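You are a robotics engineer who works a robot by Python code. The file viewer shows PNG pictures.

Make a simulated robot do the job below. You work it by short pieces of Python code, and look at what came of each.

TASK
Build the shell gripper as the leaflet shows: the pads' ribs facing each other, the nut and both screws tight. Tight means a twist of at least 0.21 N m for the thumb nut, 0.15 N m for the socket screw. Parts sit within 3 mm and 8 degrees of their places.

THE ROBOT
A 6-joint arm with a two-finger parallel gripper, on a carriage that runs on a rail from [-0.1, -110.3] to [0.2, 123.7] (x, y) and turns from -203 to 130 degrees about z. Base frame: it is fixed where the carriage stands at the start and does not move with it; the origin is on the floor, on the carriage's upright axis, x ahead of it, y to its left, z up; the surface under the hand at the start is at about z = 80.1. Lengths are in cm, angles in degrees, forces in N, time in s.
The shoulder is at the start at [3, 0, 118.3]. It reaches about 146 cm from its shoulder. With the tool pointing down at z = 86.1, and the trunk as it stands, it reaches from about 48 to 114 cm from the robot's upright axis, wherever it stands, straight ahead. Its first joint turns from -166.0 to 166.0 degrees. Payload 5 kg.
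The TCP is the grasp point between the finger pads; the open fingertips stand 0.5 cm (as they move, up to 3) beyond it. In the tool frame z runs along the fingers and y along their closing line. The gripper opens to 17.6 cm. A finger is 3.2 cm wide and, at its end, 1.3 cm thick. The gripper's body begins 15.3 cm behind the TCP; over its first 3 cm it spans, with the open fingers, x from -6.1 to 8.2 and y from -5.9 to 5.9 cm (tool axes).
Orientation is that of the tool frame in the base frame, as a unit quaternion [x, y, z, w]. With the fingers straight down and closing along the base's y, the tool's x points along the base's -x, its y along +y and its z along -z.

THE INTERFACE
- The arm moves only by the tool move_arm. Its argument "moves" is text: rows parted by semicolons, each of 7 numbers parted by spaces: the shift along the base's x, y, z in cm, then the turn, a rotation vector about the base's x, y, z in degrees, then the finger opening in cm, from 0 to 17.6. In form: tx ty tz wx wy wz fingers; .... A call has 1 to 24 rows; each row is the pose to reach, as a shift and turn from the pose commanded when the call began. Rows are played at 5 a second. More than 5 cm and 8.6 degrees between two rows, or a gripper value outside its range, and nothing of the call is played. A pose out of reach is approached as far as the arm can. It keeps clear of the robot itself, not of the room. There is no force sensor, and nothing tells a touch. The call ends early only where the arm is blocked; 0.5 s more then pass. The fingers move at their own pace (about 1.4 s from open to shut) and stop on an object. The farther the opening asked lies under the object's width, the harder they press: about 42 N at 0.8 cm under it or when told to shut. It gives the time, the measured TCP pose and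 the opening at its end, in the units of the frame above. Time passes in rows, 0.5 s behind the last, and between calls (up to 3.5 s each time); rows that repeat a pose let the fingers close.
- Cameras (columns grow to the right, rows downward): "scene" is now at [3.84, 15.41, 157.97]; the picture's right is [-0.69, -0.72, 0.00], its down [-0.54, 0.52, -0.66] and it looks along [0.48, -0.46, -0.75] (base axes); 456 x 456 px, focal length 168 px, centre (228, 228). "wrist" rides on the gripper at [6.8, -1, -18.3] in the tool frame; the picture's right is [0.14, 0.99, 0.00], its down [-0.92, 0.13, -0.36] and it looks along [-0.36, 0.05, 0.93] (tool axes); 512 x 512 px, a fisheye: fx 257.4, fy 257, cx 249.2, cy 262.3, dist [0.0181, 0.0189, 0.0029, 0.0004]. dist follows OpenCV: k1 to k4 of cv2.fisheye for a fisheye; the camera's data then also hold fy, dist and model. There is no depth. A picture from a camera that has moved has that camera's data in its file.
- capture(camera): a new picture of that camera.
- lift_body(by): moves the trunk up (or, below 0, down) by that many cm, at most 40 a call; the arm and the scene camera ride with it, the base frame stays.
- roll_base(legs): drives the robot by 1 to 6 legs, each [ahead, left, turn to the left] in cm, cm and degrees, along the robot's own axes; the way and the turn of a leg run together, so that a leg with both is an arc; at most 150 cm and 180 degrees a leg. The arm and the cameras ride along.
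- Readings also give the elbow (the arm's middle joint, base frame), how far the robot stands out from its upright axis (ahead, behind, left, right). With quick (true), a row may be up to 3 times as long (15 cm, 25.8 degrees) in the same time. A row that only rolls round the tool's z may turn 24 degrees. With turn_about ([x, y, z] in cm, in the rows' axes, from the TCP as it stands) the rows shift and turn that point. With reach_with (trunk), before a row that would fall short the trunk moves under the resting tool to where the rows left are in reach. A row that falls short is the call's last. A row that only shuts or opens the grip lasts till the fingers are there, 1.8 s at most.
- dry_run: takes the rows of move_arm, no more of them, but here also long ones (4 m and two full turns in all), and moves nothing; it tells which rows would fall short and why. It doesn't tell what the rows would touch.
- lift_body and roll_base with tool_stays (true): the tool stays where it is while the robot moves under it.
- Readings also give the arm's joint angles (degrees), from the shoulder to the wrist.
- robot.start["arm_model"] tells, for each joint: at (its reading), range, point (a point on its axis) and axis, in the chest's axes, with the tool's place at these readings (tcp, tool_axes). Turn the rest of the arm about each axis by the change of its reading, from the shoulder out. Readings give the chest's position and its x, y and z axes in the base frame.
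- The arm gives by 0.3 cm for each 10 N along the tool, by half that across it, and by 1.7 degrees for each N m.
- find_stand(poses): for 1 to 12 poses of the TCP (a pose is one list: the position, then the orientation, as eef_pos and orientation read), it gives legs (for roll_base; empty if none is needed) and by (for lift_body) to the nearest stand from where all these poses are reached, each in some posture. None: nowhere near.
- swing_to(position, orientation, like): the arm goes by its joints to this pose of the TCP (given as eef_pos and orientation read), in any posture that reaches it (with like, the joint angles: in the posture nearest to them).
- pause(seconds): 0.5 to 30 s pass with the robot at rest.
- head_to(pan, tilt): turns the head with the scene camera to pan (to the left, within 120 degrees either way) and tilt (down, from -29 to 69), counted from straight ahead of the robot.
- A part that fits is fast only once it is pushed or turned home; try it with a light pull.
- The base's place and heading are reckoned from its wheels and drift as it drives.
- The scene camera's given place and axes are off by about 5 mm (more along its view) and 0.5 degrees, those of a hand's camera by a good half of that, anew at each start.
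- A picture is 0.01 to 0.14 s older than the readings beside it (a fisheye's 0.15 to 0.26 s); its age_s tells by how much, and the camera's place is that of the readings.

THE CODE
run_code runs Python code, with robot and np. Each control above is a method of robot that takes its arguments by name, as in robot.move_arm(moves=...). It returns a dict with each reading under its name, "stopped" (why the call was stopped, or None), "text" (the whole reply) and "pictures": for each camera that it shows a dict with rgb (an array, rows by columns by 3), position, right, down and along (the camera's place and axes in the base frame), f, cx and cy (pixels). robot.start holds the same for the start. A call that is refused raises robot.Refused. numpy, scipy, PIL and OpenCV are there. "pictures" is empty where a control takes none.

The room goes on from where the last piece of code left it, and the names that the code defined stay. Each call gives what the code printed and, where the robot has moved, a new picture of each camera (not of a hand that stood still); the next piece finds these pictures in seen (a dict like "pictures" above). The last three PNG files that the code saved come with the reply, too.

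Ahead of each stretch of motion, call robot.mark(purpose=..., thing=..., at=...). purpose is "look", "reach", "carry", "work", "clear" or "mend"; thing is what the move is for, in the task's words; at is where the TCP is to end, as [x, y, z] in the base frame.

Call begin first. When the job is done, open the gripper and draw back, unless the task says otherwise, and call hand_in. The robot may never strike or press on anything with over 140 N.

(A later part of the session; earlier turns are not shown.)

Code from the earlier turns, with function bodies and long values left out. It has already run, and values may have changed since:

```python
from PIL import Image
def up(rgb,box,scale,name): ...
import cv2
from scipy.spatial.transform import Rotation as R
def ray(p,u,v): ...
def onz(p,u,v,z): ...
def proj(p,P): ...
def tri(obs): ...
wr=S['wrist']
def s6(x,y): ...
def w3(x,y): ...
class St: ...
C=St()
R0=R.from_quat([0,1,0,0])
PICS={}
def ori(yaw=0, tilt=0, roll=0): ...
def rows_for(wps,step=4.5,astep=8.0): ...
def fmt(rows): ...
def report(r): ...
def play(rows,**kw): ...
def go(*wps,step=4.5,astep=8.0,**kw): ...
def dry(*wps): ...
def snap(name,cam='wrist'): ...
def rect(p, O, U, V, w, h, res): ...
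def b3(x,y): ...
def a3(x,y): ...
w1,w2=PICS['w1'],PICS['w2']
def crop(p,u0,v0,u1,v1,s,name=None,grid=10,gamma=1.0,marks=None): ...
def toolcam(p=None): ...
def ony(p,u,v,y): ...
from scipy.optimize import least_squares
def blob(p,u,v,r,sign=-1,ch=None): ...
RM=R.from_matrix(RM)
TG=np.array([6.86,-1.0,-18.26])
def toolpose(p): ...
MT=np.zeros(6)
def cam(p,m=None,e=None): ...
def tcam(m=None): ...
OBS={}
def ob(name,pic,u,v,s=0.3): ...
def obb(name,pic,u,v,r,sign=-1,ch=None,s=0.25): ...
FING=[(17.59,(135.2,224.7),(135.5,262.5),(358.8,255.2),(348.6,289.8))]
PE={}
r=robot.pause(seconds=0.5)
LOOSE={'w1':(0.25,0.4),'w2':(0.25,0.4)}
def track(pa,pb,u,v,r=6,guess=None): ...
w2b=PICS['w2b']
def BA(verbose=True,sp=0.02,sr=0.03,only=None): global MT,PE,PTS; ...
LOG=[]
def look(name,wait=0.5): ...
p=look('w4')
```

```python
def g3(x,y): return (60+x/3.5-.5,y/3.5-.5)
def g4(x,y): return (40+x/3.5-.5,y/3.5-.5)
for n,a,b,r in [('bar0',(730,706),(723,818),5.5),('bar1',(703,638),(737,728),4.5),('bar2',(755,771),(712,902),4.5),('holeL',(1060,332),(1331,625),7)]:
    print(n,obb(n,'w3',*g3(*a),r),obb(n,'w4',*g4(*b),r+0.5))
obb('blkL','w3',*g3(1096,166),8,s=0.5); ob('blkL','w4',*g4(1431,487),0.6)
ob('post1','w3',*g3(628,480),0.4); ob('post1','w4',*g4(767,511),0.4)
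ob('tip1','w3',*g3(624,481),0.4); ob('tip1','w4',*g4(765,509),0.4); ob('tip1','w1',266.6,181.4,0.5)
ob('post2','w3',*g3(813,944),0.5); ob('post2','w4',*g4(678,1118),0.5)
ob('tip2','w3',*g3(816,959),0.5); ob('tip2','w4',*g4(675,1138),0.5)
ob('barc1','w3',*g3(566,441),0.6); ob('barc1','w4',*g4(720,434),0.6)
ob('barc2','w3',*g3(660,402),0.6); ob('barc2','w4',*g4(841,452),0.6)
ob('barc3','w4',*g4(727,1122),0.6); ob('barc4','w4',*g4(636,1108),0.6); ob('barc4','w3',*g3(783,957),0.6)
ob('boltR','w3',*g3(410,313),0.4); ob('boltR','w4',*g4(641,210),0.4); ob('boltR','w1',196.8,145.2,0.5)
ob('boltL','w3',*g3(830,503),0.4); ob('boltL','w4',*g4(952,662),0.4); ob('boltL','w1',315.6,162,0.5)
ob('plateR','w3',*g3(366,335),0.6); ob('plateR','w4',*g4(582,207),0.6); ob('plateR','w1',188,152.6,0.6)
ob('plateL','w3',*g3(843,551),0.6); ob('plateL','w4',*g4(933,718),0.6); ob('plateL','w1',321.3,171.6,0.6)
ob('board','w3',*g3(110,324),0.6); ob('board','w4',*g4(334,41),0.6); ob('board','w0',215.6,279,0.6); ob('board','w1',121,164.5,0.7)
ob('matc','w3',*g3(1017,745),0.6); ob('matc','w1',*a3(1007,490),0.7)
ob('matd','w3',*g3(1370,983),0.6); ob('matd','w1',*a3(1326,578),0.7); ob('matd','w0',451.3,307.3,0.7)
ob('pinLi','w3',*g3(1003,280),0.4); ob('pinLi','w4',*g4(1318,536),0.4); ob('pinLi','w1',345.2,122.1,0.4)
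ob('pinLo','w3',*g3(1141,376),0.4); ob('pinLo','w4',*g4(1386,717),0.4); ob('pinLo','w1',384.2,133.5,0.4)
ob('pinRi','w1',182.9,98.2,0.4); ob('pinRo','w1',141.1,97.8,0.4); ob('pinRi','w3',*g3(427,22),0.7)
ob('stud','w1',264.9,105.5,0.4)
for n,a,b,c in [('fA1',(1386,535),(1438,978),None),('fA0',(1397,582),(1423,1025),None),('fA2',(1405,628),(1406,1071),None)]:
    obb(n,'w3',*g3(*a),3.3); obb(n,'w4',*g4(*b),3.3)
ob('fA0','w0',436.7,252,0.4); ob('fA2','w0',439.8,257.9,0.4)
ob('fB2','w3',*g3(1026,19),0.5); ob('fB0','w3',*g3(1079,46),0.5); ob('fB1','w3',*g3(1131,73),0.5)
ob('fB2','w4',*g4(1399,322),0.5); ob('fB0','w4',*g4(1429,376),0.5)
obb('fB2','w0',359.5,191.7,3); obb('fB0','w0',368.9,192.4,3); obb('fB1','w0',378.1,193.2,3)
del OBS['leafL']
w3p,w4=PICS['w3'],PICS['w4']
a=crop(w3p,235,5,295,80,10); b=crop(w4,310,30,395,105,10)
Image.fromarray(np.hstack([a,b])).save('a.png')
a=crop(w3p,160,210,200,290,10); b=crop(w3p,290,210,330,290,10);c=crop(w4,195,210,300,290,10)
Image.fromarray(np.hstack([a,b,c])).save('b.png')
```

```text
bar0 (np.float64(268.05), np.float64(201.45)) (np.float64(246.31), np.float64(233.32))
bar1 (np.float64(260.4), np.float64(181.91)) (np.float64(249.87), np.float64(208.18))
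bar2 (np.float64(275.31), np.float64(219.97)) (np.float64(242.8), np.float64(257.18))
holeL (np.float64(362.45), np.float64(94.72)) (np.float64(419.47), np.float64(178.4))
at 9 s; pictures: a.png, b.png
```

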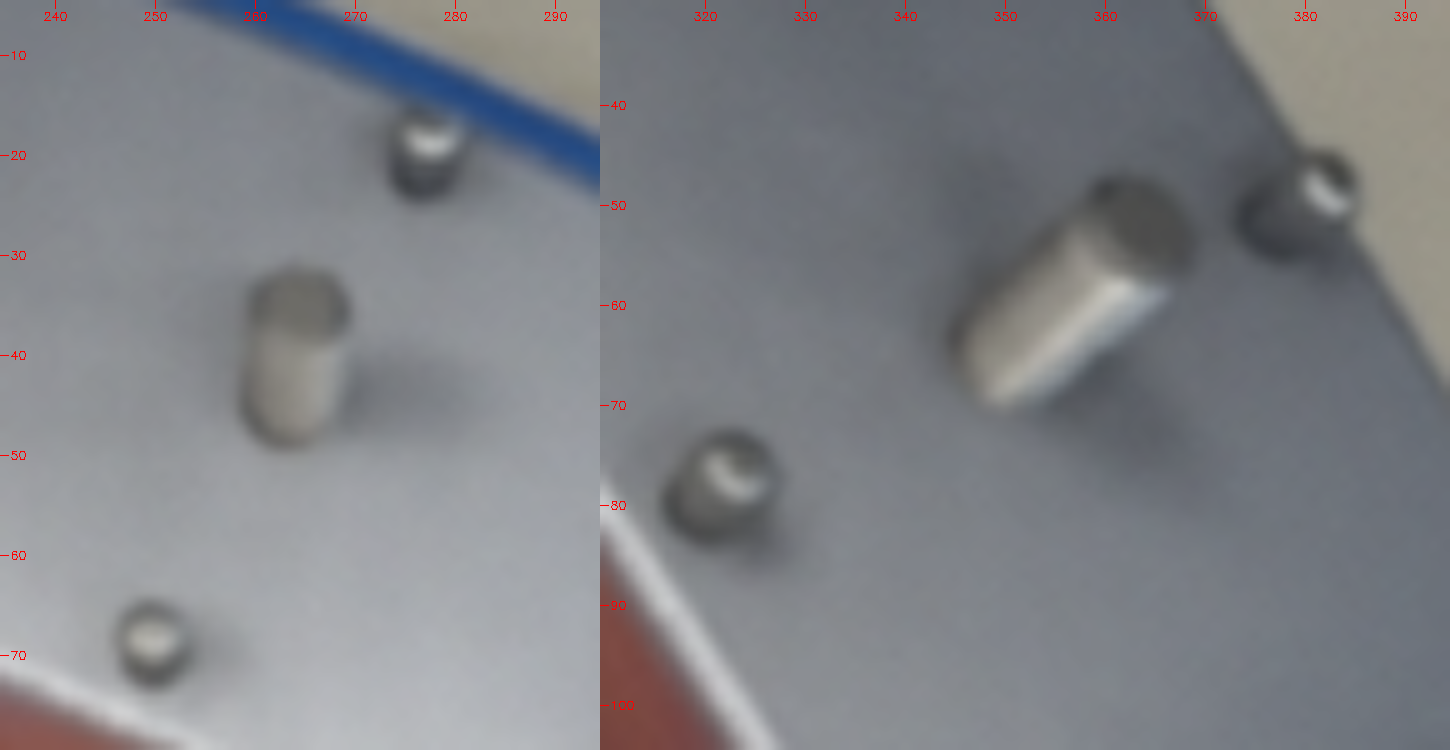

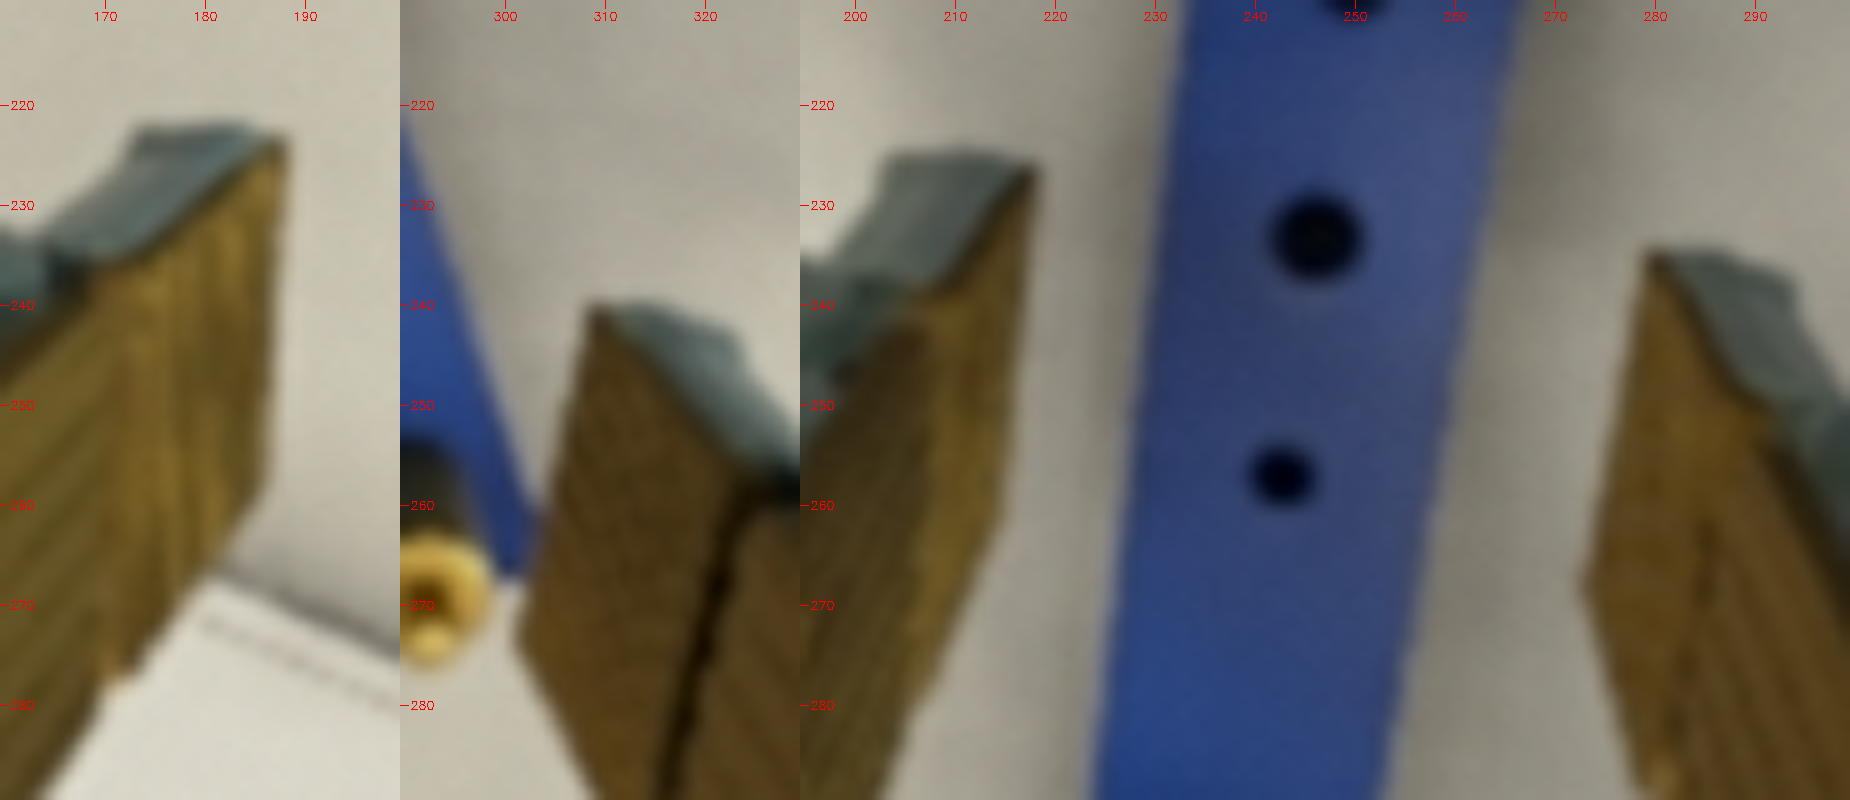

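```python
ob('stud','w3',264.6,35.3,0.4); ob('stud','w4',363.6,52.3,0.4)
ob('studB','w3',263.3,45.0,0.5); ob('studB','w4',349.7,65.2,0.6)
del OBS['pinN']['w0'],OBS['pinF']['w0']
ob('pinN','w3',277.6,18.2,0.5); ob('pinN','w4',382.1,48.2,0.5)
ob('pinF','w3',249.8,68.2,0.5); ob('pinF','w4',323.3,76.8,0.5)
FING+=[(9.99,(188.3,223.1),(186.3,258.5),(308.4,239.9),(301,273.2)),(5.05,(218.3,225.8),(214.9,261),(279.1,234.4),(272.7,268))]
BA(sp=0.07,sr=0.05)
```

```text
holeR [ 59.093 -39.484  89.706] {'w0': [0.0, -0.0], 'w1': [-0.0, 0.0]}
holeL [ 59.086 -21.031  89.806] {'w1': [0.0, 0.0], 'w3': [-0.0, 0.0], 'w4': [-0.0, -0.0]}
blkR [ 53.577 -38.785  87.496] {'w0': [0.0, -0.0], 'w1': [-0.1, 0.1]}
blkL [ 53.571 -21.739  87.733] {'w0': [-0.0, 0.1], 'w1': [0.1, -0.4], 'w3': [0.1, -0.3], 'w4': [-0.5, 0.3]}
bar0 [ 73.069 -22.389  81.615] {'w0': [-0.1, 0.1], 'w1': [-0.0, -0.1], 'w3': [0.0, -0.0], 'w4': [0.0, 0.0]}
bar1 [ 71.372 -24.281  81.535] {'w0': [-0.1, -0.2], 'w1': [0.1, 0.4], 'w3': [-0.1, 0.1], 'w4': [0.1, -0.1]}
bar2 [ 74.8   -20.486  81.505] {'w0': [0.0, -0.2], 'w1': [-0.2, -0.2], 'w2b': [0.2, 0.3], 'w3': [-0.1, -0.0], 'w4': [-0.1, -0.1]}
post1 [ 67.577 -28.692  84.581] {'w0': [0.1, -0.1], 'w1': [-0.0, 0.1], 'w3': [0.0, 0.1], 'w4': [0.0, -0.0]}
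post2 [ 78.778 -16.241  84.252] {'w0': [0.4, 0.6], 'w1': [0.0, -0.1], 'w2b': [-0.3, -0.0], 'w3': [-0.1, -0.1], 'w4': [0.2, 0.1]}
pinN [ 56.508 -30.253  89.129] {'w1': [0.1, 0.0], 'w3': [0.0, -0.1], 'w4': [-0.1, -0.0]}
pinF [ 61.641 -30.274  88.997] {'w1': [0.1, 0.1], 'w3': [0.2, -0.2], 'w4': [-0.3, -0.0]}
tip2 [ 78.824 -16.254  85.31 ] {'w1': [0.0, 0.5], 'w2b': [-0.1, -1.1], 'w3': [-0.1, 0.1], 'w4': [-0.0, 0.5]}
cupA [ 57.784 -52.385  81.379] {'w0': [0.1, -0.1], 'w1': [-0.1, 0.1]}
leafR [ 86.913 -51.487  80.516] {'w0': [-0.1, 0.1], 'w2b': [0.0, -0.1]}
barc3 [ 78.749 -13.811  81.646] {'w0': [0.5, 0.4], 'w1': [-0.0, 0.2], 'w2b': [-0.3, -0.8], 'w4': [-0.0, 0.5]}
barc1 [ 67.254 -31.19   81.637] {'w0': [-0.7, 0.5], 'w1': [-0.3, 0.1], 'w3': [0.2, -0.3], 'w4': [0.2, 0.3]}
leafnut [ 89.164 -40.568  84.409] {'w0': [-0.1, 0.3], 'w1': [0.2, -0.1], 'w2b': [-0.1, -0.1]}
tip1 [ 67.649 -28.716  85.656] {'w1': [-0.1, -0.1], 'w3': [0.0, 0.3], 'w4': [0.1, -0.2]}
barc2 [ 64.878 -29.068  81.679] {'w3': [-0.3, -0.2], 'w4': [0.2, 0.3]}
barc4 [ 80.996 -15.859  81.445] {'w3': [0.1, -0.1], 'w4': [-0.1, 0.1]}
boltR [ 65.306 -37.97   80.967] {'w1': [0.4, -0.3], 'w3': [-0.2, 0.2], 'w4': [0.0, -0.1]}
boltL [ 65.309 -22.611  81.297] {'w1': [-0.4, 0.0], 'w3': [0.1, -0.0], 'w4': [0.0, 0.1]}
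plateR [ 66.502 -39.216  80.593] {'w1': [0.2, -0.2], 'w3': [0.0, 0.2], 'w4': [-0.2, -0.3]}
plateL [ 66.538 -21.394  80.814] {'w1': [-0.2, -0.1], 'w3': [-0.2, -0.1], 'w4': [0.2, 0.2]}
board [ 69.045 -49.844  79.648] {'w0': [0.1, -0.2], 'w1': [0.1, -0.1], 'w3': [-0.1, 0.2], 'w4': [-0.1, -0.1]}
matc [ 69.509 -11.801  80.252] {'w1': [0.0, 0.0], 'w3': [-0.0, -0.0]}
matd [69.572 13.479 80.048] {'w0': [-0.1, -0.1], 'w1': [0.1, 0.0], 'w3': [0.0, 0.0]}
pinLi [ 59.067 -23.056  90.664] {'w1': [-0.1, -0.0], 'w3': [0.1, 0.1], 'w4': [0.0, -0.0]}
pinLo [ 59.077 -19.043  90.678] {'w1': [0.1, 0.0], 'w3': [-0.1, -0.1], 'w4': [-0.0, 0.0]}
pinRi [ 59.072 -37.503  90.469] {'w1': [0.0, -0.0], 'w3': [-0.0, -0.0]}
stud [ 59.045 -30.279  90.691] {'w1': [0.1, 0.0], 'w3': [0.1, -0.1], 'w4': [-0.1, -0.0]}
fA1 [53.919 -2.988 81.486] {'w3': [0.0, 0.0], 'w4': [0.0, -0.0]}
fA0 [55.066 -1.335 81.482] {'w0': [0.1, 0.0], 'w3': [-0.0, -0.0], 'w4': [-0.0, 0.0]}
fA2 [56.253  0.237 81.56 ] {'w0': [0.1, -0.0], 'w3': [-0.1, 0.0], 'w4': [0.1, -0.0]}
fB2 [ 46.452 -24.683  81.134] {'w0': [0.1, -0.0], 'w3': [-0.2, -0.0], 'w4': [-0.0, 0.0]}
fB0 [ 46.171 -22.705  81.096] {'w0': [0.0, -0.0], 'w3': [-0.1, -0.1], 'w4': [-0.0, 0.1]}
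fB1 [ 45.901 -20.705  81.148] {'w0': [-0.0, 0.0], 'w3': [0.0, 0.0]}
studB [ 58.994 -30.293  88.151] {'w3': [0.2, 0.1], 'w4': [-0.1, -0.2]}
  fing 17.59 0.311 1.557 [-0.064 -0.069]
  fing 17.59 0.311 1.557 [ 0.02  -0.435]
  fing 17.59 0.311 1.557 [ 0.024 -0.051]
  fing 17.59 0.311 1.557 [-0.415 -0.001]
  fing 9.99 2.496 1.557 [0.366 0.275]
  fing 9.99 2.496 1.557 [ 0.071 -0.003]
  fing 9.99 2.496 1.557 [-0.098 -0.049]
  fing 9.99 2.496 1.557 [-0.442  0.376]
  fing 5.05 2.853 1.557 [0.474 0.221]
  fing 5.05 2.853 1.557 [ 0.193 -0.245]
  fing 5.05 2.853 1.557 [-0.041 -0.062]
  fing 5.05 2.853 1.557 [-0.063  0.368]
MT [-0.008  0.256  0.48  -0.055 -0.442 -0.136] sd [0.045 0.049 0.098 0.122 0.121 0.085] cost 29.044254578349634 137
{'w0': array([-0.028,  0.06 ,  0.029,  0.025,  0.005, -0.007]), 'w1': array([-0.257,  0.011, -0.125, -0.114,  0.718, -0.111]), 'w2b': array([-0.038,  0.063, -0.065,  0.001,  0.003, -0.008]), 'w3': array([ 0.082, -0.096,  0.012, -0.025, -0.015,  0.018]), 'w4': array([ 0.011, -0.036,  0.029,  0.013, -0.007,  0.012])}
at 9 s; pictures: none, as the robot has not moved
```

```python
go(([73.07,-22.52,83.9],ori(48,-1.2),4.6,2.4))
p=look('w5')
t,Rt=toolpose(p); c=cam(p)
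for n in ('bar0','bar1','bar2','tip1','tip2'):
    uv=proj(c,PTS[n]); print(n,uv,Rt.inv().apply(PTS[n]-t))
crop(p,170,120,330,380,5,'a.png',marks=[proj(c,PTS[n]) for n in ('bar0','bar1','bar2','tip1','tip2')])
```

```text
t 10.4 pos [72.86, -22.56, 83.67] err [-0.21 -0.04 -0.23] rot err [0.113 0.105 0.156] gap 4.63 J [17.4, 47.9, 0.0, 109.0, -2.4, 23.8, -63.2] stopped None
w5 tool [ 72.82  -22.386  83.572] -cmd [-0.25   0.134 -0.328] read-tool [ 0.03  -0.174  0.118] rot [ 0.106  0.133 -0.026] gap 4.63 J [17.4, 47.9, 0.0, 109.0, -2.4, 23.7, -63.2]
bar0 [243.642 253.258] [-0.206 -0.193  1.953]
bar1 [247.955 222.751] [ 2.334 -0.199  2.086]
bar2 [239.491 281.101] [-2.78  -0.206  2.008]
tip1 [258.346 143.533] [ 8.206 -0.39  -1.912]
tip2 [227.748 362.139] [-8.536 -0.35  -1.919]
at 11 s; pictures: scene, wrist, a.png
```

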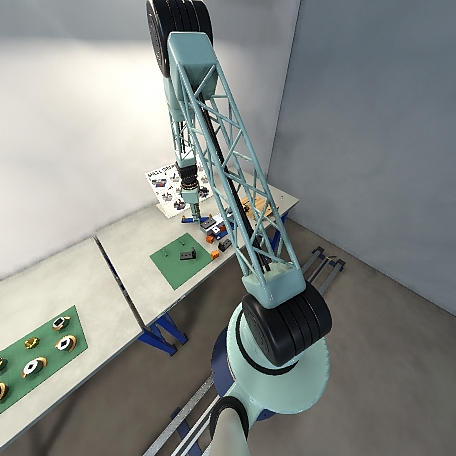

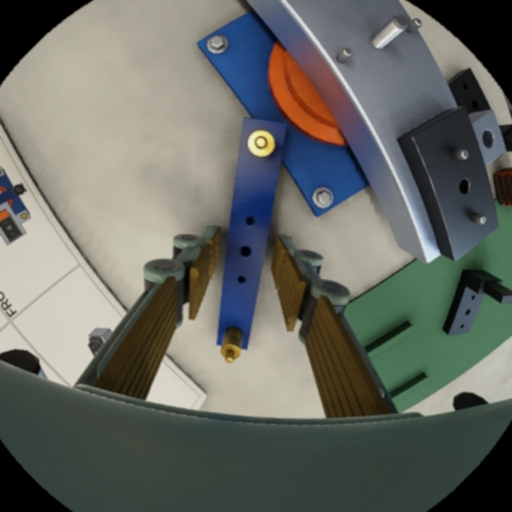

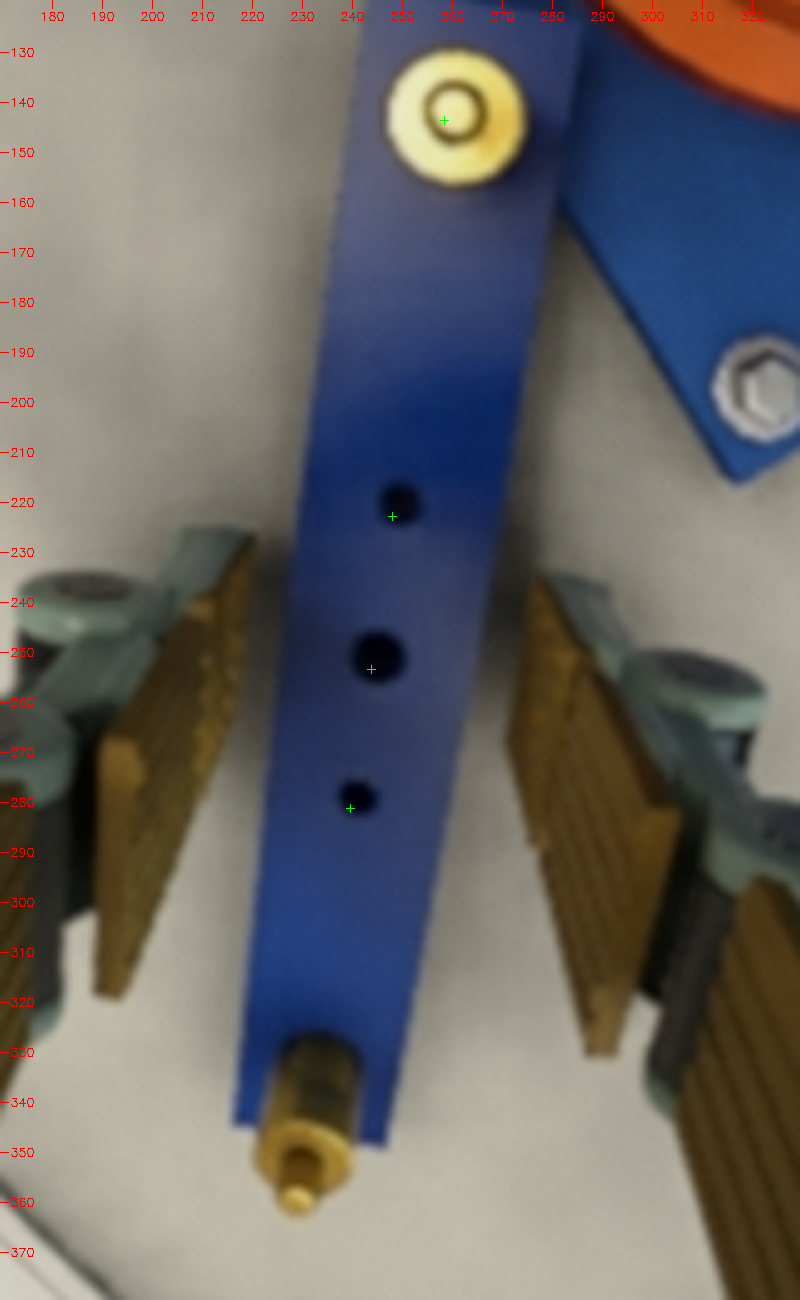

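```python
def locate(name,obs,pts=None,sp=0.15,sr=0.06,quiet=False):
    p=PICS[name]; pts=pts or PTS
    P=np.array([pts[n] for n in obs]); UV=np.array([obs[n][:2] for n in obs]); sg=np.array([obs[n][2] if len(obs[n])>2 else 0.4 for n in obs])[:,None]
    f=lambda e: np.r_[((proj(cam(p,None,e),P)-UV)/sg).ravel(),e[:3]/sp,e[3:]/sr]
    s=least_squares(f,np.zeros(6),loss='soft_l1',f_scale=2); PE[name]=s.x
    t,Rt=toolpose(p); t=t+s.x[:3]; Rt=R.from_rotvec(np.radians(s.x[3:]))*Rt
    if not quiet: print(name,'e',s.x,'tool',t,'res',{n:np.round(a,1).tolist() for n,a in zip(obs,proj(cam(p,None,s.x),P)-UV)})
    return t,Rt
def tp(name):
    e=PE.get(name,np.zeros(6)); t,Rt=toolpose(PICS[name]); return t+e[:3],R.from_rotvec(np.radians(e[3:]))*Rt
def cm(name): return cam(PICS[name],None,PE.get(name,np.zeros(6)))
def g5(x,y): return (170+x/5-.5,120+y/5-.5)
obb('bar0','w5',*g5(378,657),7); obb('bar1','w5',*g5(399,504),6); obb('bar2','w5',*g5(357,798),5.5)
ob('tip1','w5',*g5(454,111),.4); ob('post1','w5',*g5(457,117),.4); ob('tip2','w5',*g5(297,1198),.5); ob('post2','w5',*g5(305,1158),.6)
ob('boltL','w5',*g5(769,391),.5); ob('plateL','w5',*g5(738,486),.6); ob('barc3','w5',*g5(386,1148),.6); ob('barc4','w5',*g5(233,1124),.6)
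c=cam(PICS['w5'])
for n,r in (('holeL',8),('fA0',3.3),('fA2',3.3),('fA1',3.3)):
    uv=proj(c,PTS[n])+[1,-2]; print(n,uv,obb(n,'w5',*uv,r))
BA(sp=0.12,sr=0.05,only=['bar','tip','post','stud','hole','pin'])
for n,cp,t0,rd in LOG:
    t,Rt=tp(n); print(n,'true-cmd',t-cp,'given-true',t0-t,'read-true',rd-t, PE[n][3:])
t,Rt=tp('w5')
for n in ('bar0','bar1','bar2','tip1','tip2'): print(n,Rt.inv().apply(PTS[n]-t))
```

```text
holeL [463.336 186.756] (np.float64(463.39), np.float64(186.46))
fA0 [467.457 310.992] (np.float64(467.47), np.float64(311.62))
fA2 [461.995 325.058] (np.float64(461.77), np.float64(325.79))
fA1 [472.897 296.264] (np.float64(472.75), np.float64(296.95))
holeR [ 59.062 -39.492  89.694] {'w0': [-0.0, 0.0], 'w1': [0.0, -0.0]}
holeL [ 59.064 -21.052  89.799] {'w1': [0.1, 0.0], 'w3': [-0.0, -0.0], 'w4': [0.0, -0.0], 'w5': [-0.0, -0.0]}
bar0 [ 73.039 -22.414  81.513] {'w0': [-0.1, 0.1], 'w1': [-0.0, -0.0], 'w3': [0.1, -0.1], 'w4': [0.1, -0.0], 'w5': [-0.0, 0.1]}
bar1 [ 71.341 -24.314  81.448] {'w0': [-0.1, -0.2], 'w1': [0.0, 0.5], 'w3': [-0.1, 0.1], 'w4': [0.1, -0.1], 'w5': [0.1, 0.1]}
bar2 [ 74.791 -20.491  81.371] {'w0': [0.0, -0.2], 'w1': [-0.2, -0.1], 'w2b': [0.3, 0.2], 'w3': [-0.0, 0.0], 'w4': [-0.1, -0.1], 'w5': [-0.1, -0.1]}
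post1 [ 67.536 -28.716  84.541] {'w0': [0.1, -0.1], 'w1': [-0.1, 0.1], 'w3': [0.0, 0.0], 'w4': [0.0, -0.0], 'w5': [-0.0, -0.0]}
post2 [ 78.819 -16.196  84.016] {'w0': [0.4, 0.4], 'w1': [0.1, -0.2], 'w2b': [-0.3, -0.0], 'w3': [-0.0, -0.1], 'w4': [0.2, -0.1], 'w5': [-0.0, 0.3]}
pinN [ 56.483 -30.261  89.133] {'w1': [0.1, 0.0], 'w3': [0.0, -0.1], 'w4': [-0.1, -0.0]}
pinF [ 61.609 -30.285  89.003] {'w1': [0.1, 0.1], 'w3': [0.2, -0.3], 'w4': [-0.3, -0.0]}
tip2 [ 78.888 -16.196  85.039] {'w1': [0.1, 0.4], 'w2b': [-0.3, -1.0], 'w3': [-0.1, 0.1], 'w4': [-0.1, 0.2], 'w5': [0.2, 0.4]}
barc3 [ 78.791 -13.746  81.348] {'w0': [0.5, 0.2], 'w1': [0.0, 0.1], 'w2b': [-0.4, -1.0], 'w4': [-0.0, 0.2], 'w5': [-0.1, 0.6]}
barc1 [ 67.211 -31.223  81.595] {'w0': [-0.8, 0.5], 'w1': [-0.4, 0.1], 'w3': [0.3, -0.3], 'w4': [0.2, 0.3]}
tip1 [ 67.618 -28.737  85.575] {'w1': [-0.1, -0.1], 'w3': [0.1, 0.4], 'w4': [-0.0, -0.0], 'w5': [0.1, -0.1]}
barc2 [ 64.841 -29.098  81.671] {'w3': [-0.3, -0.2], 'w4': [0.2, 0.3]}
barc4 [ 81.228 -15.671  80.844] {'w3': [0.2, 0.0], 'w4': [-0.3, -0.2], 'w5': [0.1, 0.1]}
pinLi [ 59.045 -23.072  90.657] {'w1': [-0.1, -0.0], 'w3': [0.0, 0.1], 'w4': [0.0, -0.0]}
pinLo [ 59.055 -19.064  90.661] {'w1': [0.1, 0.0], 'w3': [-0.1, -0.1], 'w4': [-0.0, 0.1]}
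pinRi [ 59.044 -37.498  90.495] {'w1': [0.0, -0.0], 'w3': [-0.0, -0.0]}
stud [ 59.02  -30.284  90.701] {'w1': [0.1, 0.0], 'w3': [0.1, -0.1], 'w4': [-0.1, -0.0]}
studB [ 58.968 -30.303  88.161] {'w3': [0.2, 0.1], 'w4': [-0.1, -0.2]}
MT [-0.032  0.298  0.509  0.052 -0.376 -0.114] sd [0.049 0.052 0.115 0.125 0.134 0.099] cost 32.07519961784651 167
w3 true-cmd [ 0.011 -0.025 -0.06 ] given-true [-0.048  0.113 -0.011] read-true [-0.001 -0.125 -0.04 ] [-0.019 -0.015  0.024]
w4 true-cmd [-0.032  0.169 -0.133] given-true [ 0.023  0.065 -0.037] read-true [-0.158 -0.059  0.033] [0.022 0.016 0.003]
w5 true-cmd [-0.092  0.146 -0.23 ] given-true [-0.158 -0.011 -0.098] read-true [-0.128 -0.186  0.02 ] [-0.007 -0.026  0.005]
bar0 [-0.057 -0.077  2.156]
bar1 [ 2.489 -0.088  2.275]
bar2 [-2.66  -0.092  2.244]
tip1 [ 8.353 -0.272 -1.731]
tip2 [-8.516 -0.251 -1.548]
at 11 s; pictures: none, as the robot has not moved
```

```python
def grip(f): return go((None,None,f))
grip(2.1)
robot.mark(purpose='carry',thing='blue bar',at=[59.05,-30.28,91.4])
go(([73.3,-22.3,88],None,None,2.2),([71.5,-23.5,93],ori(36,-1.3)),([66,-26.8,96],ori(16,-1.5)),([59.05,-30.35,95.6],ori(0,-1.6),None,3.5))
p=look('w6')
c=cam(p)
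crop(p,90,90,420,390,4.5,'a.png',grid=20,marks=[proj(c,PTS[n]) for n in ('holeL','holeR','pinLi','pinLo','pinRi','blkL','blkR','stud')])
```

```text
t 11.7 pos [72.86, -22.57, 83.7] err [-0.21 -0.05 -0.2 ] rot err [0.159 0.001 0.157] gap 3.19 J [17.4, 47.9, 0.0, 109.0, -2.4, 23.7, -63.2] stopped None
t 14.2 pos [58.74, -30.21, 95.67] err [-0.31  0.14  0.07] rot err [ 0.344 -0.11  -0.005] gap 3.19 J [28.3, 34.1, 0.0, 120.6, -0.7, 26.7, -27.7] stopped None
w6 tool [ 58.733 -30.229  95.635] -cmd [-0.317  0.121  0.035] read-tool [0.047 0.049 0.025] rot [0.241 0.042 0.031] gap 3.19 J [28.2, 34.1, 0.0, 120.5, -1.2, 26.8, -27.2]
at 15 s; pictures: scene, wrist, a.png
```

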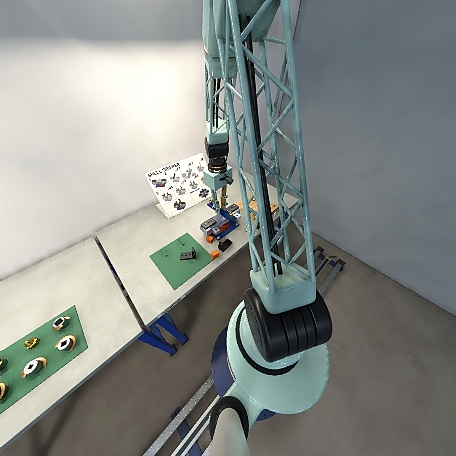

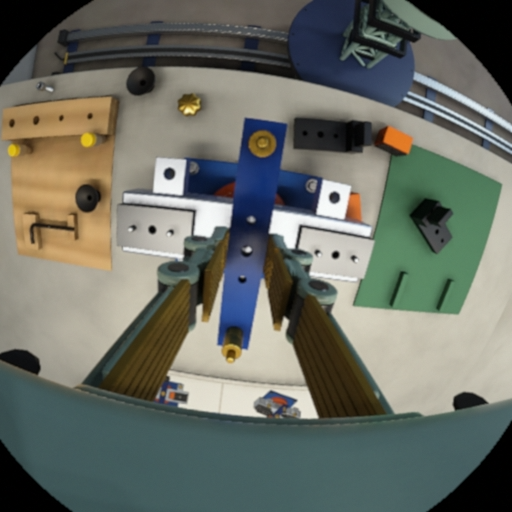

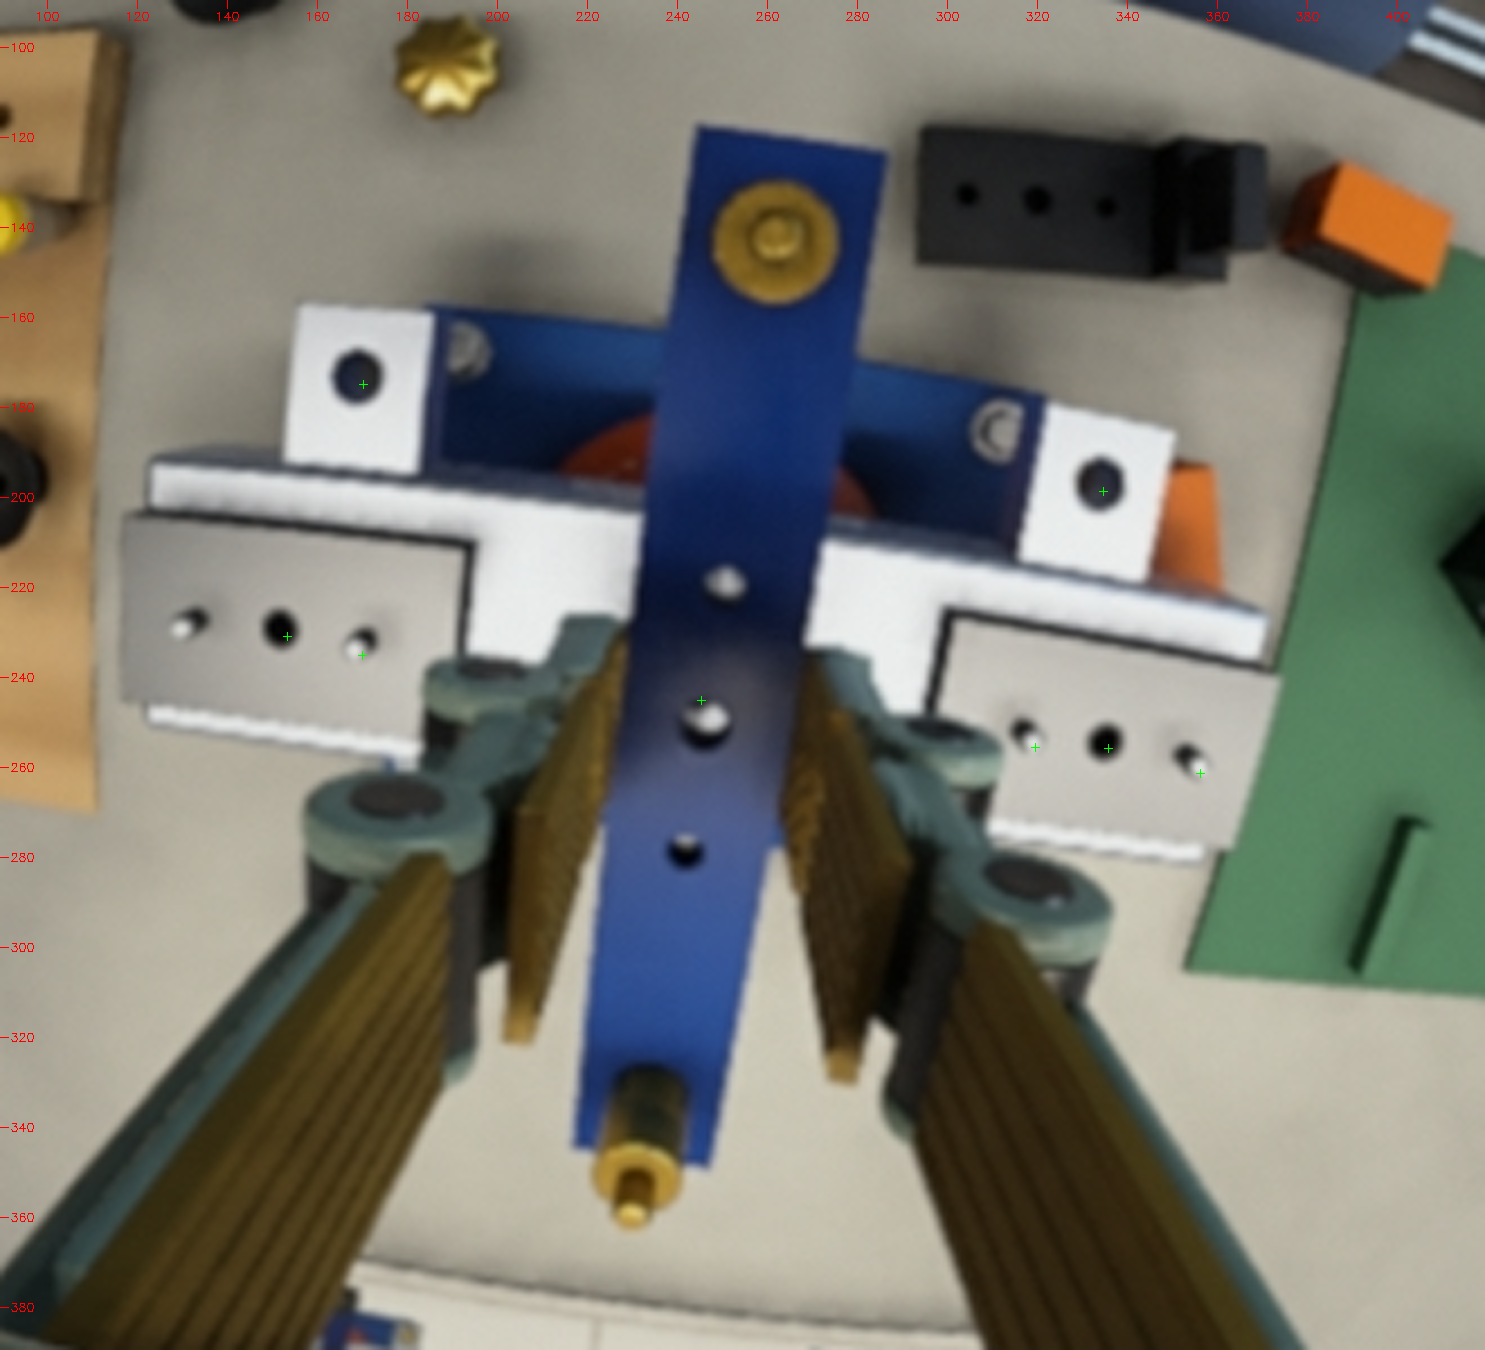

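```python
def g6(x,y): return (90+x/4.5-.5,90+y/4.5-.5)
for n,a,r in [('holeR',(281,628),6),('holeL',(1106,742),6),('blkR',(357,376),7.5),('blkL',(1100,483),7.5),('fB2',(967,194),4),('fB0',(1037,200),4.5),('fB1',(1105,206),4)]:
    print(n,obb(n,'w6',*g6(*a),r))
for n,a in [('pinRo',(181,630)),('pinRi',(355,650)),('pinLi',(1033,741)),('pinLo',(1198,767))]: ob(n,'w6',*g6(*a),.6)
ob('board','w6',*g6(99,812),.6); ob('matc','w6',*g6(1184,970),.6)
BA(sp=0.12,sr=0.05,only=['stud','hole','pin','blk','fB','mat','board'])
t,Rt=tp('w6'); print('true-cmd',t-C.p,PE['w6'])
p=PICS['w6']
a=crop(p,235,120,290,175,10); b=crop(p,225,205,280,260,10); c_=crop(p,210,320,265,375,10)
Image.fromarray(np.hstack([a,b,c_])).save('a.png')
```

```text
holeR (np.float64(151.86), np.float64(229.33))
holeL (np.float64(335.14), np.float64(254.49))
blkR (np.float64(168.97), np.float64(173.27))
blkL (np.float64(334.0), np.float64(197.1))
fB2 (np.float64(304.53), np.float64(132.79))
fB0 (np.float64(320.05), np.float64(134.04))
fB1 (np.float64(335.33), np.float64(135.55))
holeR [ 59.016 -39.532  89.718] {'w0': [-0.1, -0.0], 'w1': [0.0, -0.1], 'w6': [0.0, 0.1]}
holeL [ 59.023 -21.053  89.769] {'w1': [0.0, 0.0], 'w3': [-0.0, -0.0], 'w4': [0.0, -0.0], 'w5': [-0.0, -0.0], 'w6': [0.1, 0.0]}
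blkR [ 53.489 -38.833  87.552] {'w0': [0.0, -0.1], 'w1': [-0.1, -0.0], 'w6': [0.0, 0.0]}
blkL [ 53.495 -21.766  87.685] {'w0': [0.0, 0.1], 'w1': [-0.0, -0.3], 'w3': [0.1, -0.3], 'w4': [-0.5, 0.2], 'w6': [0.0, 0.0]}
pinN [ 56.432 -30.288  89.095] {'w1': [0.1, 0.0], 'w3': [0.0, -0.1], 'w4': [-0.1, -0.0]}
pinF [ 61.576 -30.311  88.97 ] {'w1': [0.1, 0.1], 'w3': [0.2, -0.3], 'w4': [-0.3, -0.0]}
board [ 68.977 -49.933  79.643] {'w0': [-0.0, -0.2], 'w1': [0.1, 0.0], 'w3': [-0.1, 0.1], 'w4': [-0.0, -0.1], 'w6': [0.1, 0.0]}
matc [ 69.486 -11.703  79.917] {'w1': [0.1, -0.1], 'w3': [-0.0, 0.0], 'w6': [-0.0, 0.1]}
matd [69.531 13.544 79.852] {'w0': [-0.0, -0.1], 'w1': [0.0, 0.1], 'w3': [-0.0, -0.0]}
pinLi [ 59.001 -23.075  90.625] {'w1': [-0.0, -0.0], 'w3': [0.1, 0.0], 'w4': [0.0, 0.0], 'w6': [-0.2, 0.0]}
pinLo [ 59.014 -19.06   90.634] {'w1': [0.1, 0.0], 'w3': [-0.1, -0.1], 'w4': [-0.0, 0.1], 'w6': [0.1, -0.0]}
pinRi [ 59.016 -37.532  90.53 ] {'w1': [0.0, 0.1], 'w3': [-0.2, -0.2], 'w6': [0.2, -0.2]}
pinRo [ 59.004 -41.475  90.711] {'w1': [-0.1, -0.0], 'w6': [0.3, 0.0]}
stud [ 58.979 -30.31   90.671] {'w1': [0.1, 0.0], 'w3': [0.0, -0.1], 'w4': [-0.1, -0.0]}
fB2 [ 46.382 -24.713  81.096] {'w0': [0.1, 0.0], 'w3': [-0.1, 0.1], 'w4': [0.0, 0.1], 'w6': [-0.1, -0.0]}
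fB0 [ 46.102 -22.73   81.055] {'w0': [0.1, 0.0], 'w3': [-0.1, 0.0], 'w4': [0.1, 0.2], 'w6': [-0.1, -0.1]}
fB1 [ 45.837 -20.732  81.104] {'w0': [0.0, 0.1], 'w3': [0.0, 0.1], 'w6': [-0.0, -0.1]}
studB [ 58.929 -30.328  88.129] {'w3': [0.2, 0.1], 'w4': [-0.1, -0.2]}
MT [-0.031  0.301  0.499  0.064 -0.378 -0.13 ] sd [0.046 0.05  0.116 0.121 0.124 0.097] cost 34.43783372150555 192
true-cmd [-0.225  0.211 -0.001] [ 0.091  0.09  -0.036 -0.004  0.     0.025]
at 15 s; pictures: a.png
```

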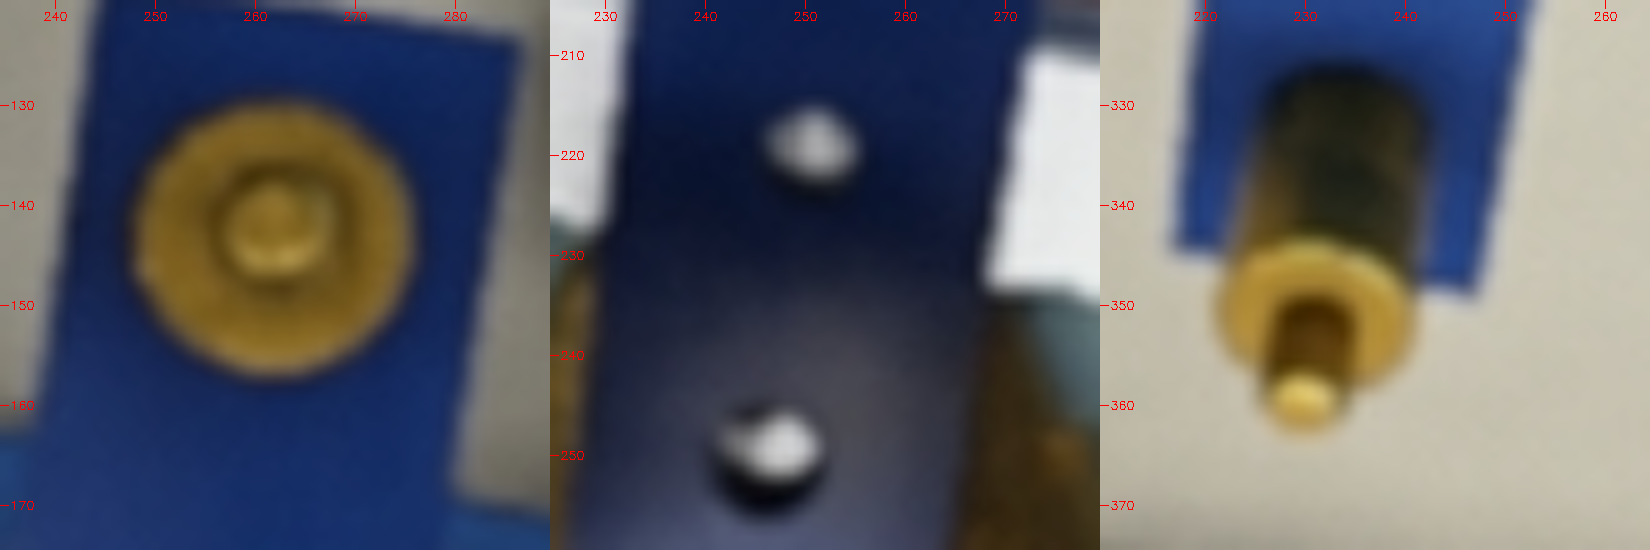

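```python
def fitpose(c,model,obs,x0,prior=None):
    names=list(obs); M=np.array([model[n] for n in names],float); UV=np.array([obs[n][:2] for n in names]); sg=np.array([obs[n][2] if len(obs[n])>2 else .4 for n in names])[:,None]
    R00=x0[1]
    def f(x):
        r=((proj(c,(R.from_rotvec(np.radians(x[3:]))*R00).apply(M)+x[:3])-UV)/sg).ravel()
        if prior is not None: r=np.r_[r,(x-np.r_[x0[0],0,0,0])/np.array(prior)]
        return r
    s=least_squares(f,np.r_[x0[0],0,0,0]); cov=np.linalg.inv(s.jac.T@s.jac)
    print('fit',s.x,'sd',np.sqrt(np.diag(cov)),'res',{n:np.round(a,1).tolist() for n,a in zip(names,s.fun[:2*len(names)].reshape(-1,2)*sg)})
    return s.x[:3],R.from_rotvec(np.radians(s.x[3:]))*R00
for n in ('bar0','bar1','bar2','post1','post2','tip1','tip2','barc1','barc2','barc3','barc4'):
    Rb=R.from_euler('z',48.0,degrees=True)*R.from_euler('y',1.8,degrees=True); print(n,Rb.inv().apply(PTS[n]-(PTS['post1']+PTS['post2'])/2))
BAR=dict(bar0=(0,0,0),bar1=(-2.57,0,0),bar2=(2.57,0,0),post1=(-8.44,0,2.8),post2=(8.44,0,2.8),tip1=(-8.44,0,3.83),tip2=(8.44,0,3.83),barc1=(-10.25,-1.6,0),barc2=(-10.25,1.6,0),barc3=(10.25,1.6,0),barc4=(10.25,-1.6,0))
o=dict(post1=(261.9,143.2,.3),post2=(231.2,351.0,.4),tip2=(229.9,359.4,.5),bar0=(246.3,250.8,.4),bar2=(*g6(686,851),.5),barc3=(247.3,349.4,.6),barc4=(216.3,344.7,.6),barc1=(*g6(696,124),.6),barc2=(286.8,123.3,.6))
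hb,Rhb=fitpose(tcam(),BAR,o,(np.array([0,0,2.2]),R0.inv()),prior=[1,1,0.15,0.5,1,1])
o5={n:OBS[n]['w5'] for n in BAR if 'w5' in OBS[n]}
fitpose(tcam(),BAR,o5,(np.array([0,0,2.2]),R0.inv()),prior=[1,1,0.15,0.5,1,1])
t,Rt=tp('w6')
print('bar in world',t+Rt.apply(hb),(Rt*Rhb).as_euler('xyz',degrees=True),'bottom hole',t+Rt.apply(hb+Rhb.apply([0,0,-1.2])))
```

```text
bar0 [ 0.025  0.131 -2.771]
bar1 [-2.527  0.121 -2.91 ]
bar2 [ 2.635  0.117 -2.83 ]
post1 [-8.451  0.002  0.   ]
post2 [ 8.451 -0.002 -0.   ]
tip1 [-8.444 -0.073  1.027]
tip2 [ 8.464 -0.053  1.029]
barc1 [-10.442  -1.438  -3.016]
barc2 [-10.452   1.753  -2.949]
barc3 [10.344  1.663 -2.623]
barc4 [10.551 -1.443 -3.106]
fit [ 0.013 -0.058  2.026 -1.306  1.573 -0.001] sd [0.015 0.016 0.048 0.329 0.343 0.087] res {'post1': [0.4, -0.6], 'post2': [0.2, 0.7], 'tip2': [0.4, 0.4], 'bar0': [-0.7, -0.0], 'bar2': [-0.4, 0.1], 'barc3': [0.4, -1.5], 'barc4': [-0.2, -1.2], 'barc1': [-0.8, 1.2], 'barc2': [-0.0, 1.6]}
fit [-0.068 -0.099  2.221 -1.798  0.206 -0.099] sd [0.022 0.011 0.073 0.288 0.492 0.101] res {'bar0': [-0.3, -0.1], 'bar1': [-0.1, 0.1], 'bar2': [-0.1, -0.3], 'post1': [-0.1, 0.2], 'post2': [0.2, 0.7], 'tip1': [0.6, 0.0], 'tip2': [0.7, 0.6], 'barc3': [0.6, -0.3], 'barc4': [-0.4, 0.1]}
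bar in world [ 58.754 -30.188  93.574] [1.544 3.215 0.089] bottom hole [ 58.686 -30.156  92.376]
at 15 s; pictures: none, as the robot has not moved
```

```python
for n in ('barc1','barc2','barc3','barc4'): BAR[n]=(np.sign(BAR[n][0])*10.43,BAR[n][1],0)
for n in ('post1','post2'): BAR[n]=(BAR[n][0],0,2.85)
for n in ('tip1','tip2'): BAR[n]=(BAR[n][0],0,3.88)
fitpose(tcam(),BAR,o5,(np.array([0,0,2.2]),R0.inv()),prior=[1,1,0.15,3,1,1])
hb,Rhb=fitpose(tcam(),BAR,o,(np.array([0,0,2.2]),R0.inv()),prior=[1,1,0.15,1,1,1])
print('bar in world',t+Rt.apply(hb),(Rt*Rhb).as_euler('xyz',degrees=True),'bottom hole',t+Rt.apply(hb+Rhb.apply([0,0,-1.2])))
print((PTS['holeL']+PTS['holeR'])/2,(PTS['pinN']+PTS['pinF'])/2,PTS['stud'])
crop(PICS['w6'],190,105,320,375,5,'a.png',marks=[proj(tcam(),hb+Rhb.apply(v)) for v in BAR.values()])
```

```text
fit [-0.041 -0.086  2.154 -2.643  1.165  0.007] sd [0.023 0.012 0.075 0.344 0.481 0.105] res {'bar0': [-0.1, -0.1], 'bar1': [0.2, 0.1], 'bar2': [0.1, -0.5], 'post1': [-0.3, 0.2], 'post2': [-0.2, 0.6], 'tip1': [0.2, 0.2], 'tip2': [0.0, 0.6], 'barc3': [0.4, 0.3], 'barc4': [-0.3, 0.3]}
fit [-0.031 -0.033  2.212 -1.945  1.006  0.018] sd [0.015 0.017 0.047 0.399 0.338 0.087] res {'post1': [0.1, -0.1], 'post2': [0.1, 0.4], 'tip2': [0.2, 0.0], 'bar0': [-0.4, -0.2], 'bar2': [-0.1, -0.2], 'barc3': [0.3, -0.3], 'barc4': [-0.0, -0.1], 'barc1': [-0.1, 0.2], 'barc2': [0.1, 0.4]}
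bar in world [ 58.792 -30.162  93.387] [2.182 2.648 0.065] bottom hole [ 58.737 -30.117  92.189]
[ 59.019 -30.293  89.743] [ 59.004 -30.299  89.032] [ 58.979 -30.31   90.671]
at 15 s; pictures: a.png
```

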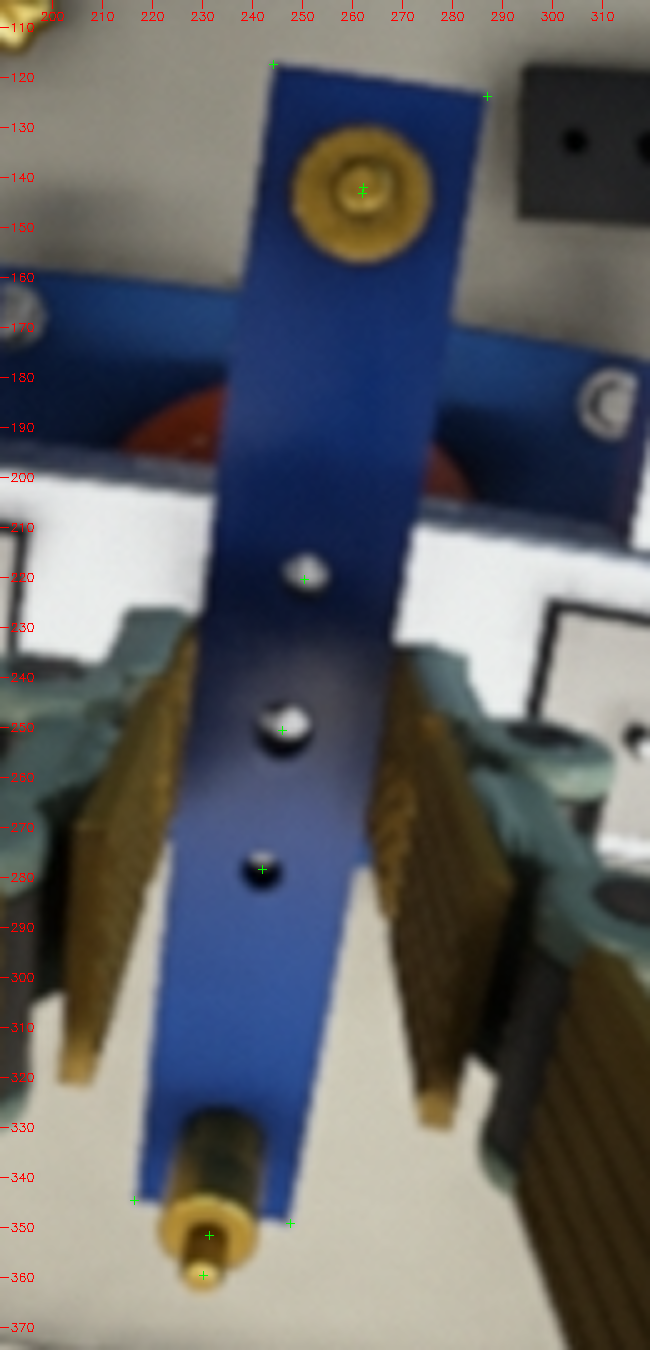

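```python
def aim(name,tstar,Rstar=None):
    t,Rt=tp(name)
    return C.p+(np.array(tstar)-t),(C.R if Rstar is None else Rstar*Rt.inv()*C.R)
BODY=np.array([59.0,-30.30])
Rs=Rhb.inv(); hbot=hb+Rhb.apply([0,0,-1.2])
ts=np.r_[BODY,91.0]-Rs.apply(hbot)
go(aim('w6',ts,Rs))
p=look('w7')
AUTO=dict(holeL=0.5,holeR=0.5,blkL=0.65,blkR=0.65,fB0=0.4,fB1=0.3,fB2=0.3,fA0=0.4,fA1=0.3,fA2=0.3)
def autoloc(name,use,show=None,quiet=False):
    p=PICS[name]; c=cam(p); o={}; sh=np.zeros(2)
    for n in use:
        P=PTS[n]; d=np.linalg.norm(P-c['position']); uv=proj(c,P)
        if min(uv)<10 or max(uv)>501: continue
        o[n]=(*blob(p,*uv,AUTO[n]*270/d+2.0),0.3)
    t,Rt=locate(name,o,quiet=quiet); return t,Rt,o
t,Rt,o_=autoloc('w7',['holeL','holeR','blkL','blkR','fB0','fB1','fB2'])
print('bottom hole',t+Rt.apply(hbot),(Rt*Rhb).as_euler('xyz',degrees=True),'true-cmd',t-C.p)
c=cm('w7')
crop(p,190,105,320,375,5,'a.png',marks=[proj(tcam(),hb+Rhb.apply(v)) for v in BAR.values()])
```

```text
t 15.3 pos [59.0, -30.29, 94.4] err [-0.156  0.113 -0.01 ] rot err [-0.228 -0.093  0.16 ] gap 3.19 J [27.6, 34.2, 0.0, 123.2, -4.5, 20.5, -23.6] stopped None
w7 tool [ 59.028 -30.314  94.462] -cmd [-0.128  0.09   0.052] read-tool [ 0.072 -0.116 -0.042] rot [-0.043  0.017  0.146] gap 3.19 J [27.7, 34.3, 0.0, 123.1, -4.3, 20.7, -23.8]
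w7 e [-0.028  0.037 -0.035  0.004  0.004 -0.024] tool [ 59.    -30.277  94.426] res {'holeL': [-0.1, 0.2], 'holeR': [0.1, -0.1], 'blkL': [0.1, 0.1], 'blkR': [0.1, -0.2], 'fB0': [-0.8, 0.0], 'fB1': [0.3, -0.1], 'fB2': [0.0, -0.1]}
bottom hole [ 59.071 -30.401  91.018] [-0.273 -0.024  0.057] true-cmd [-0.156  0.126  0.017]
at 16 s; pictures: scene, wrist, a.png
```

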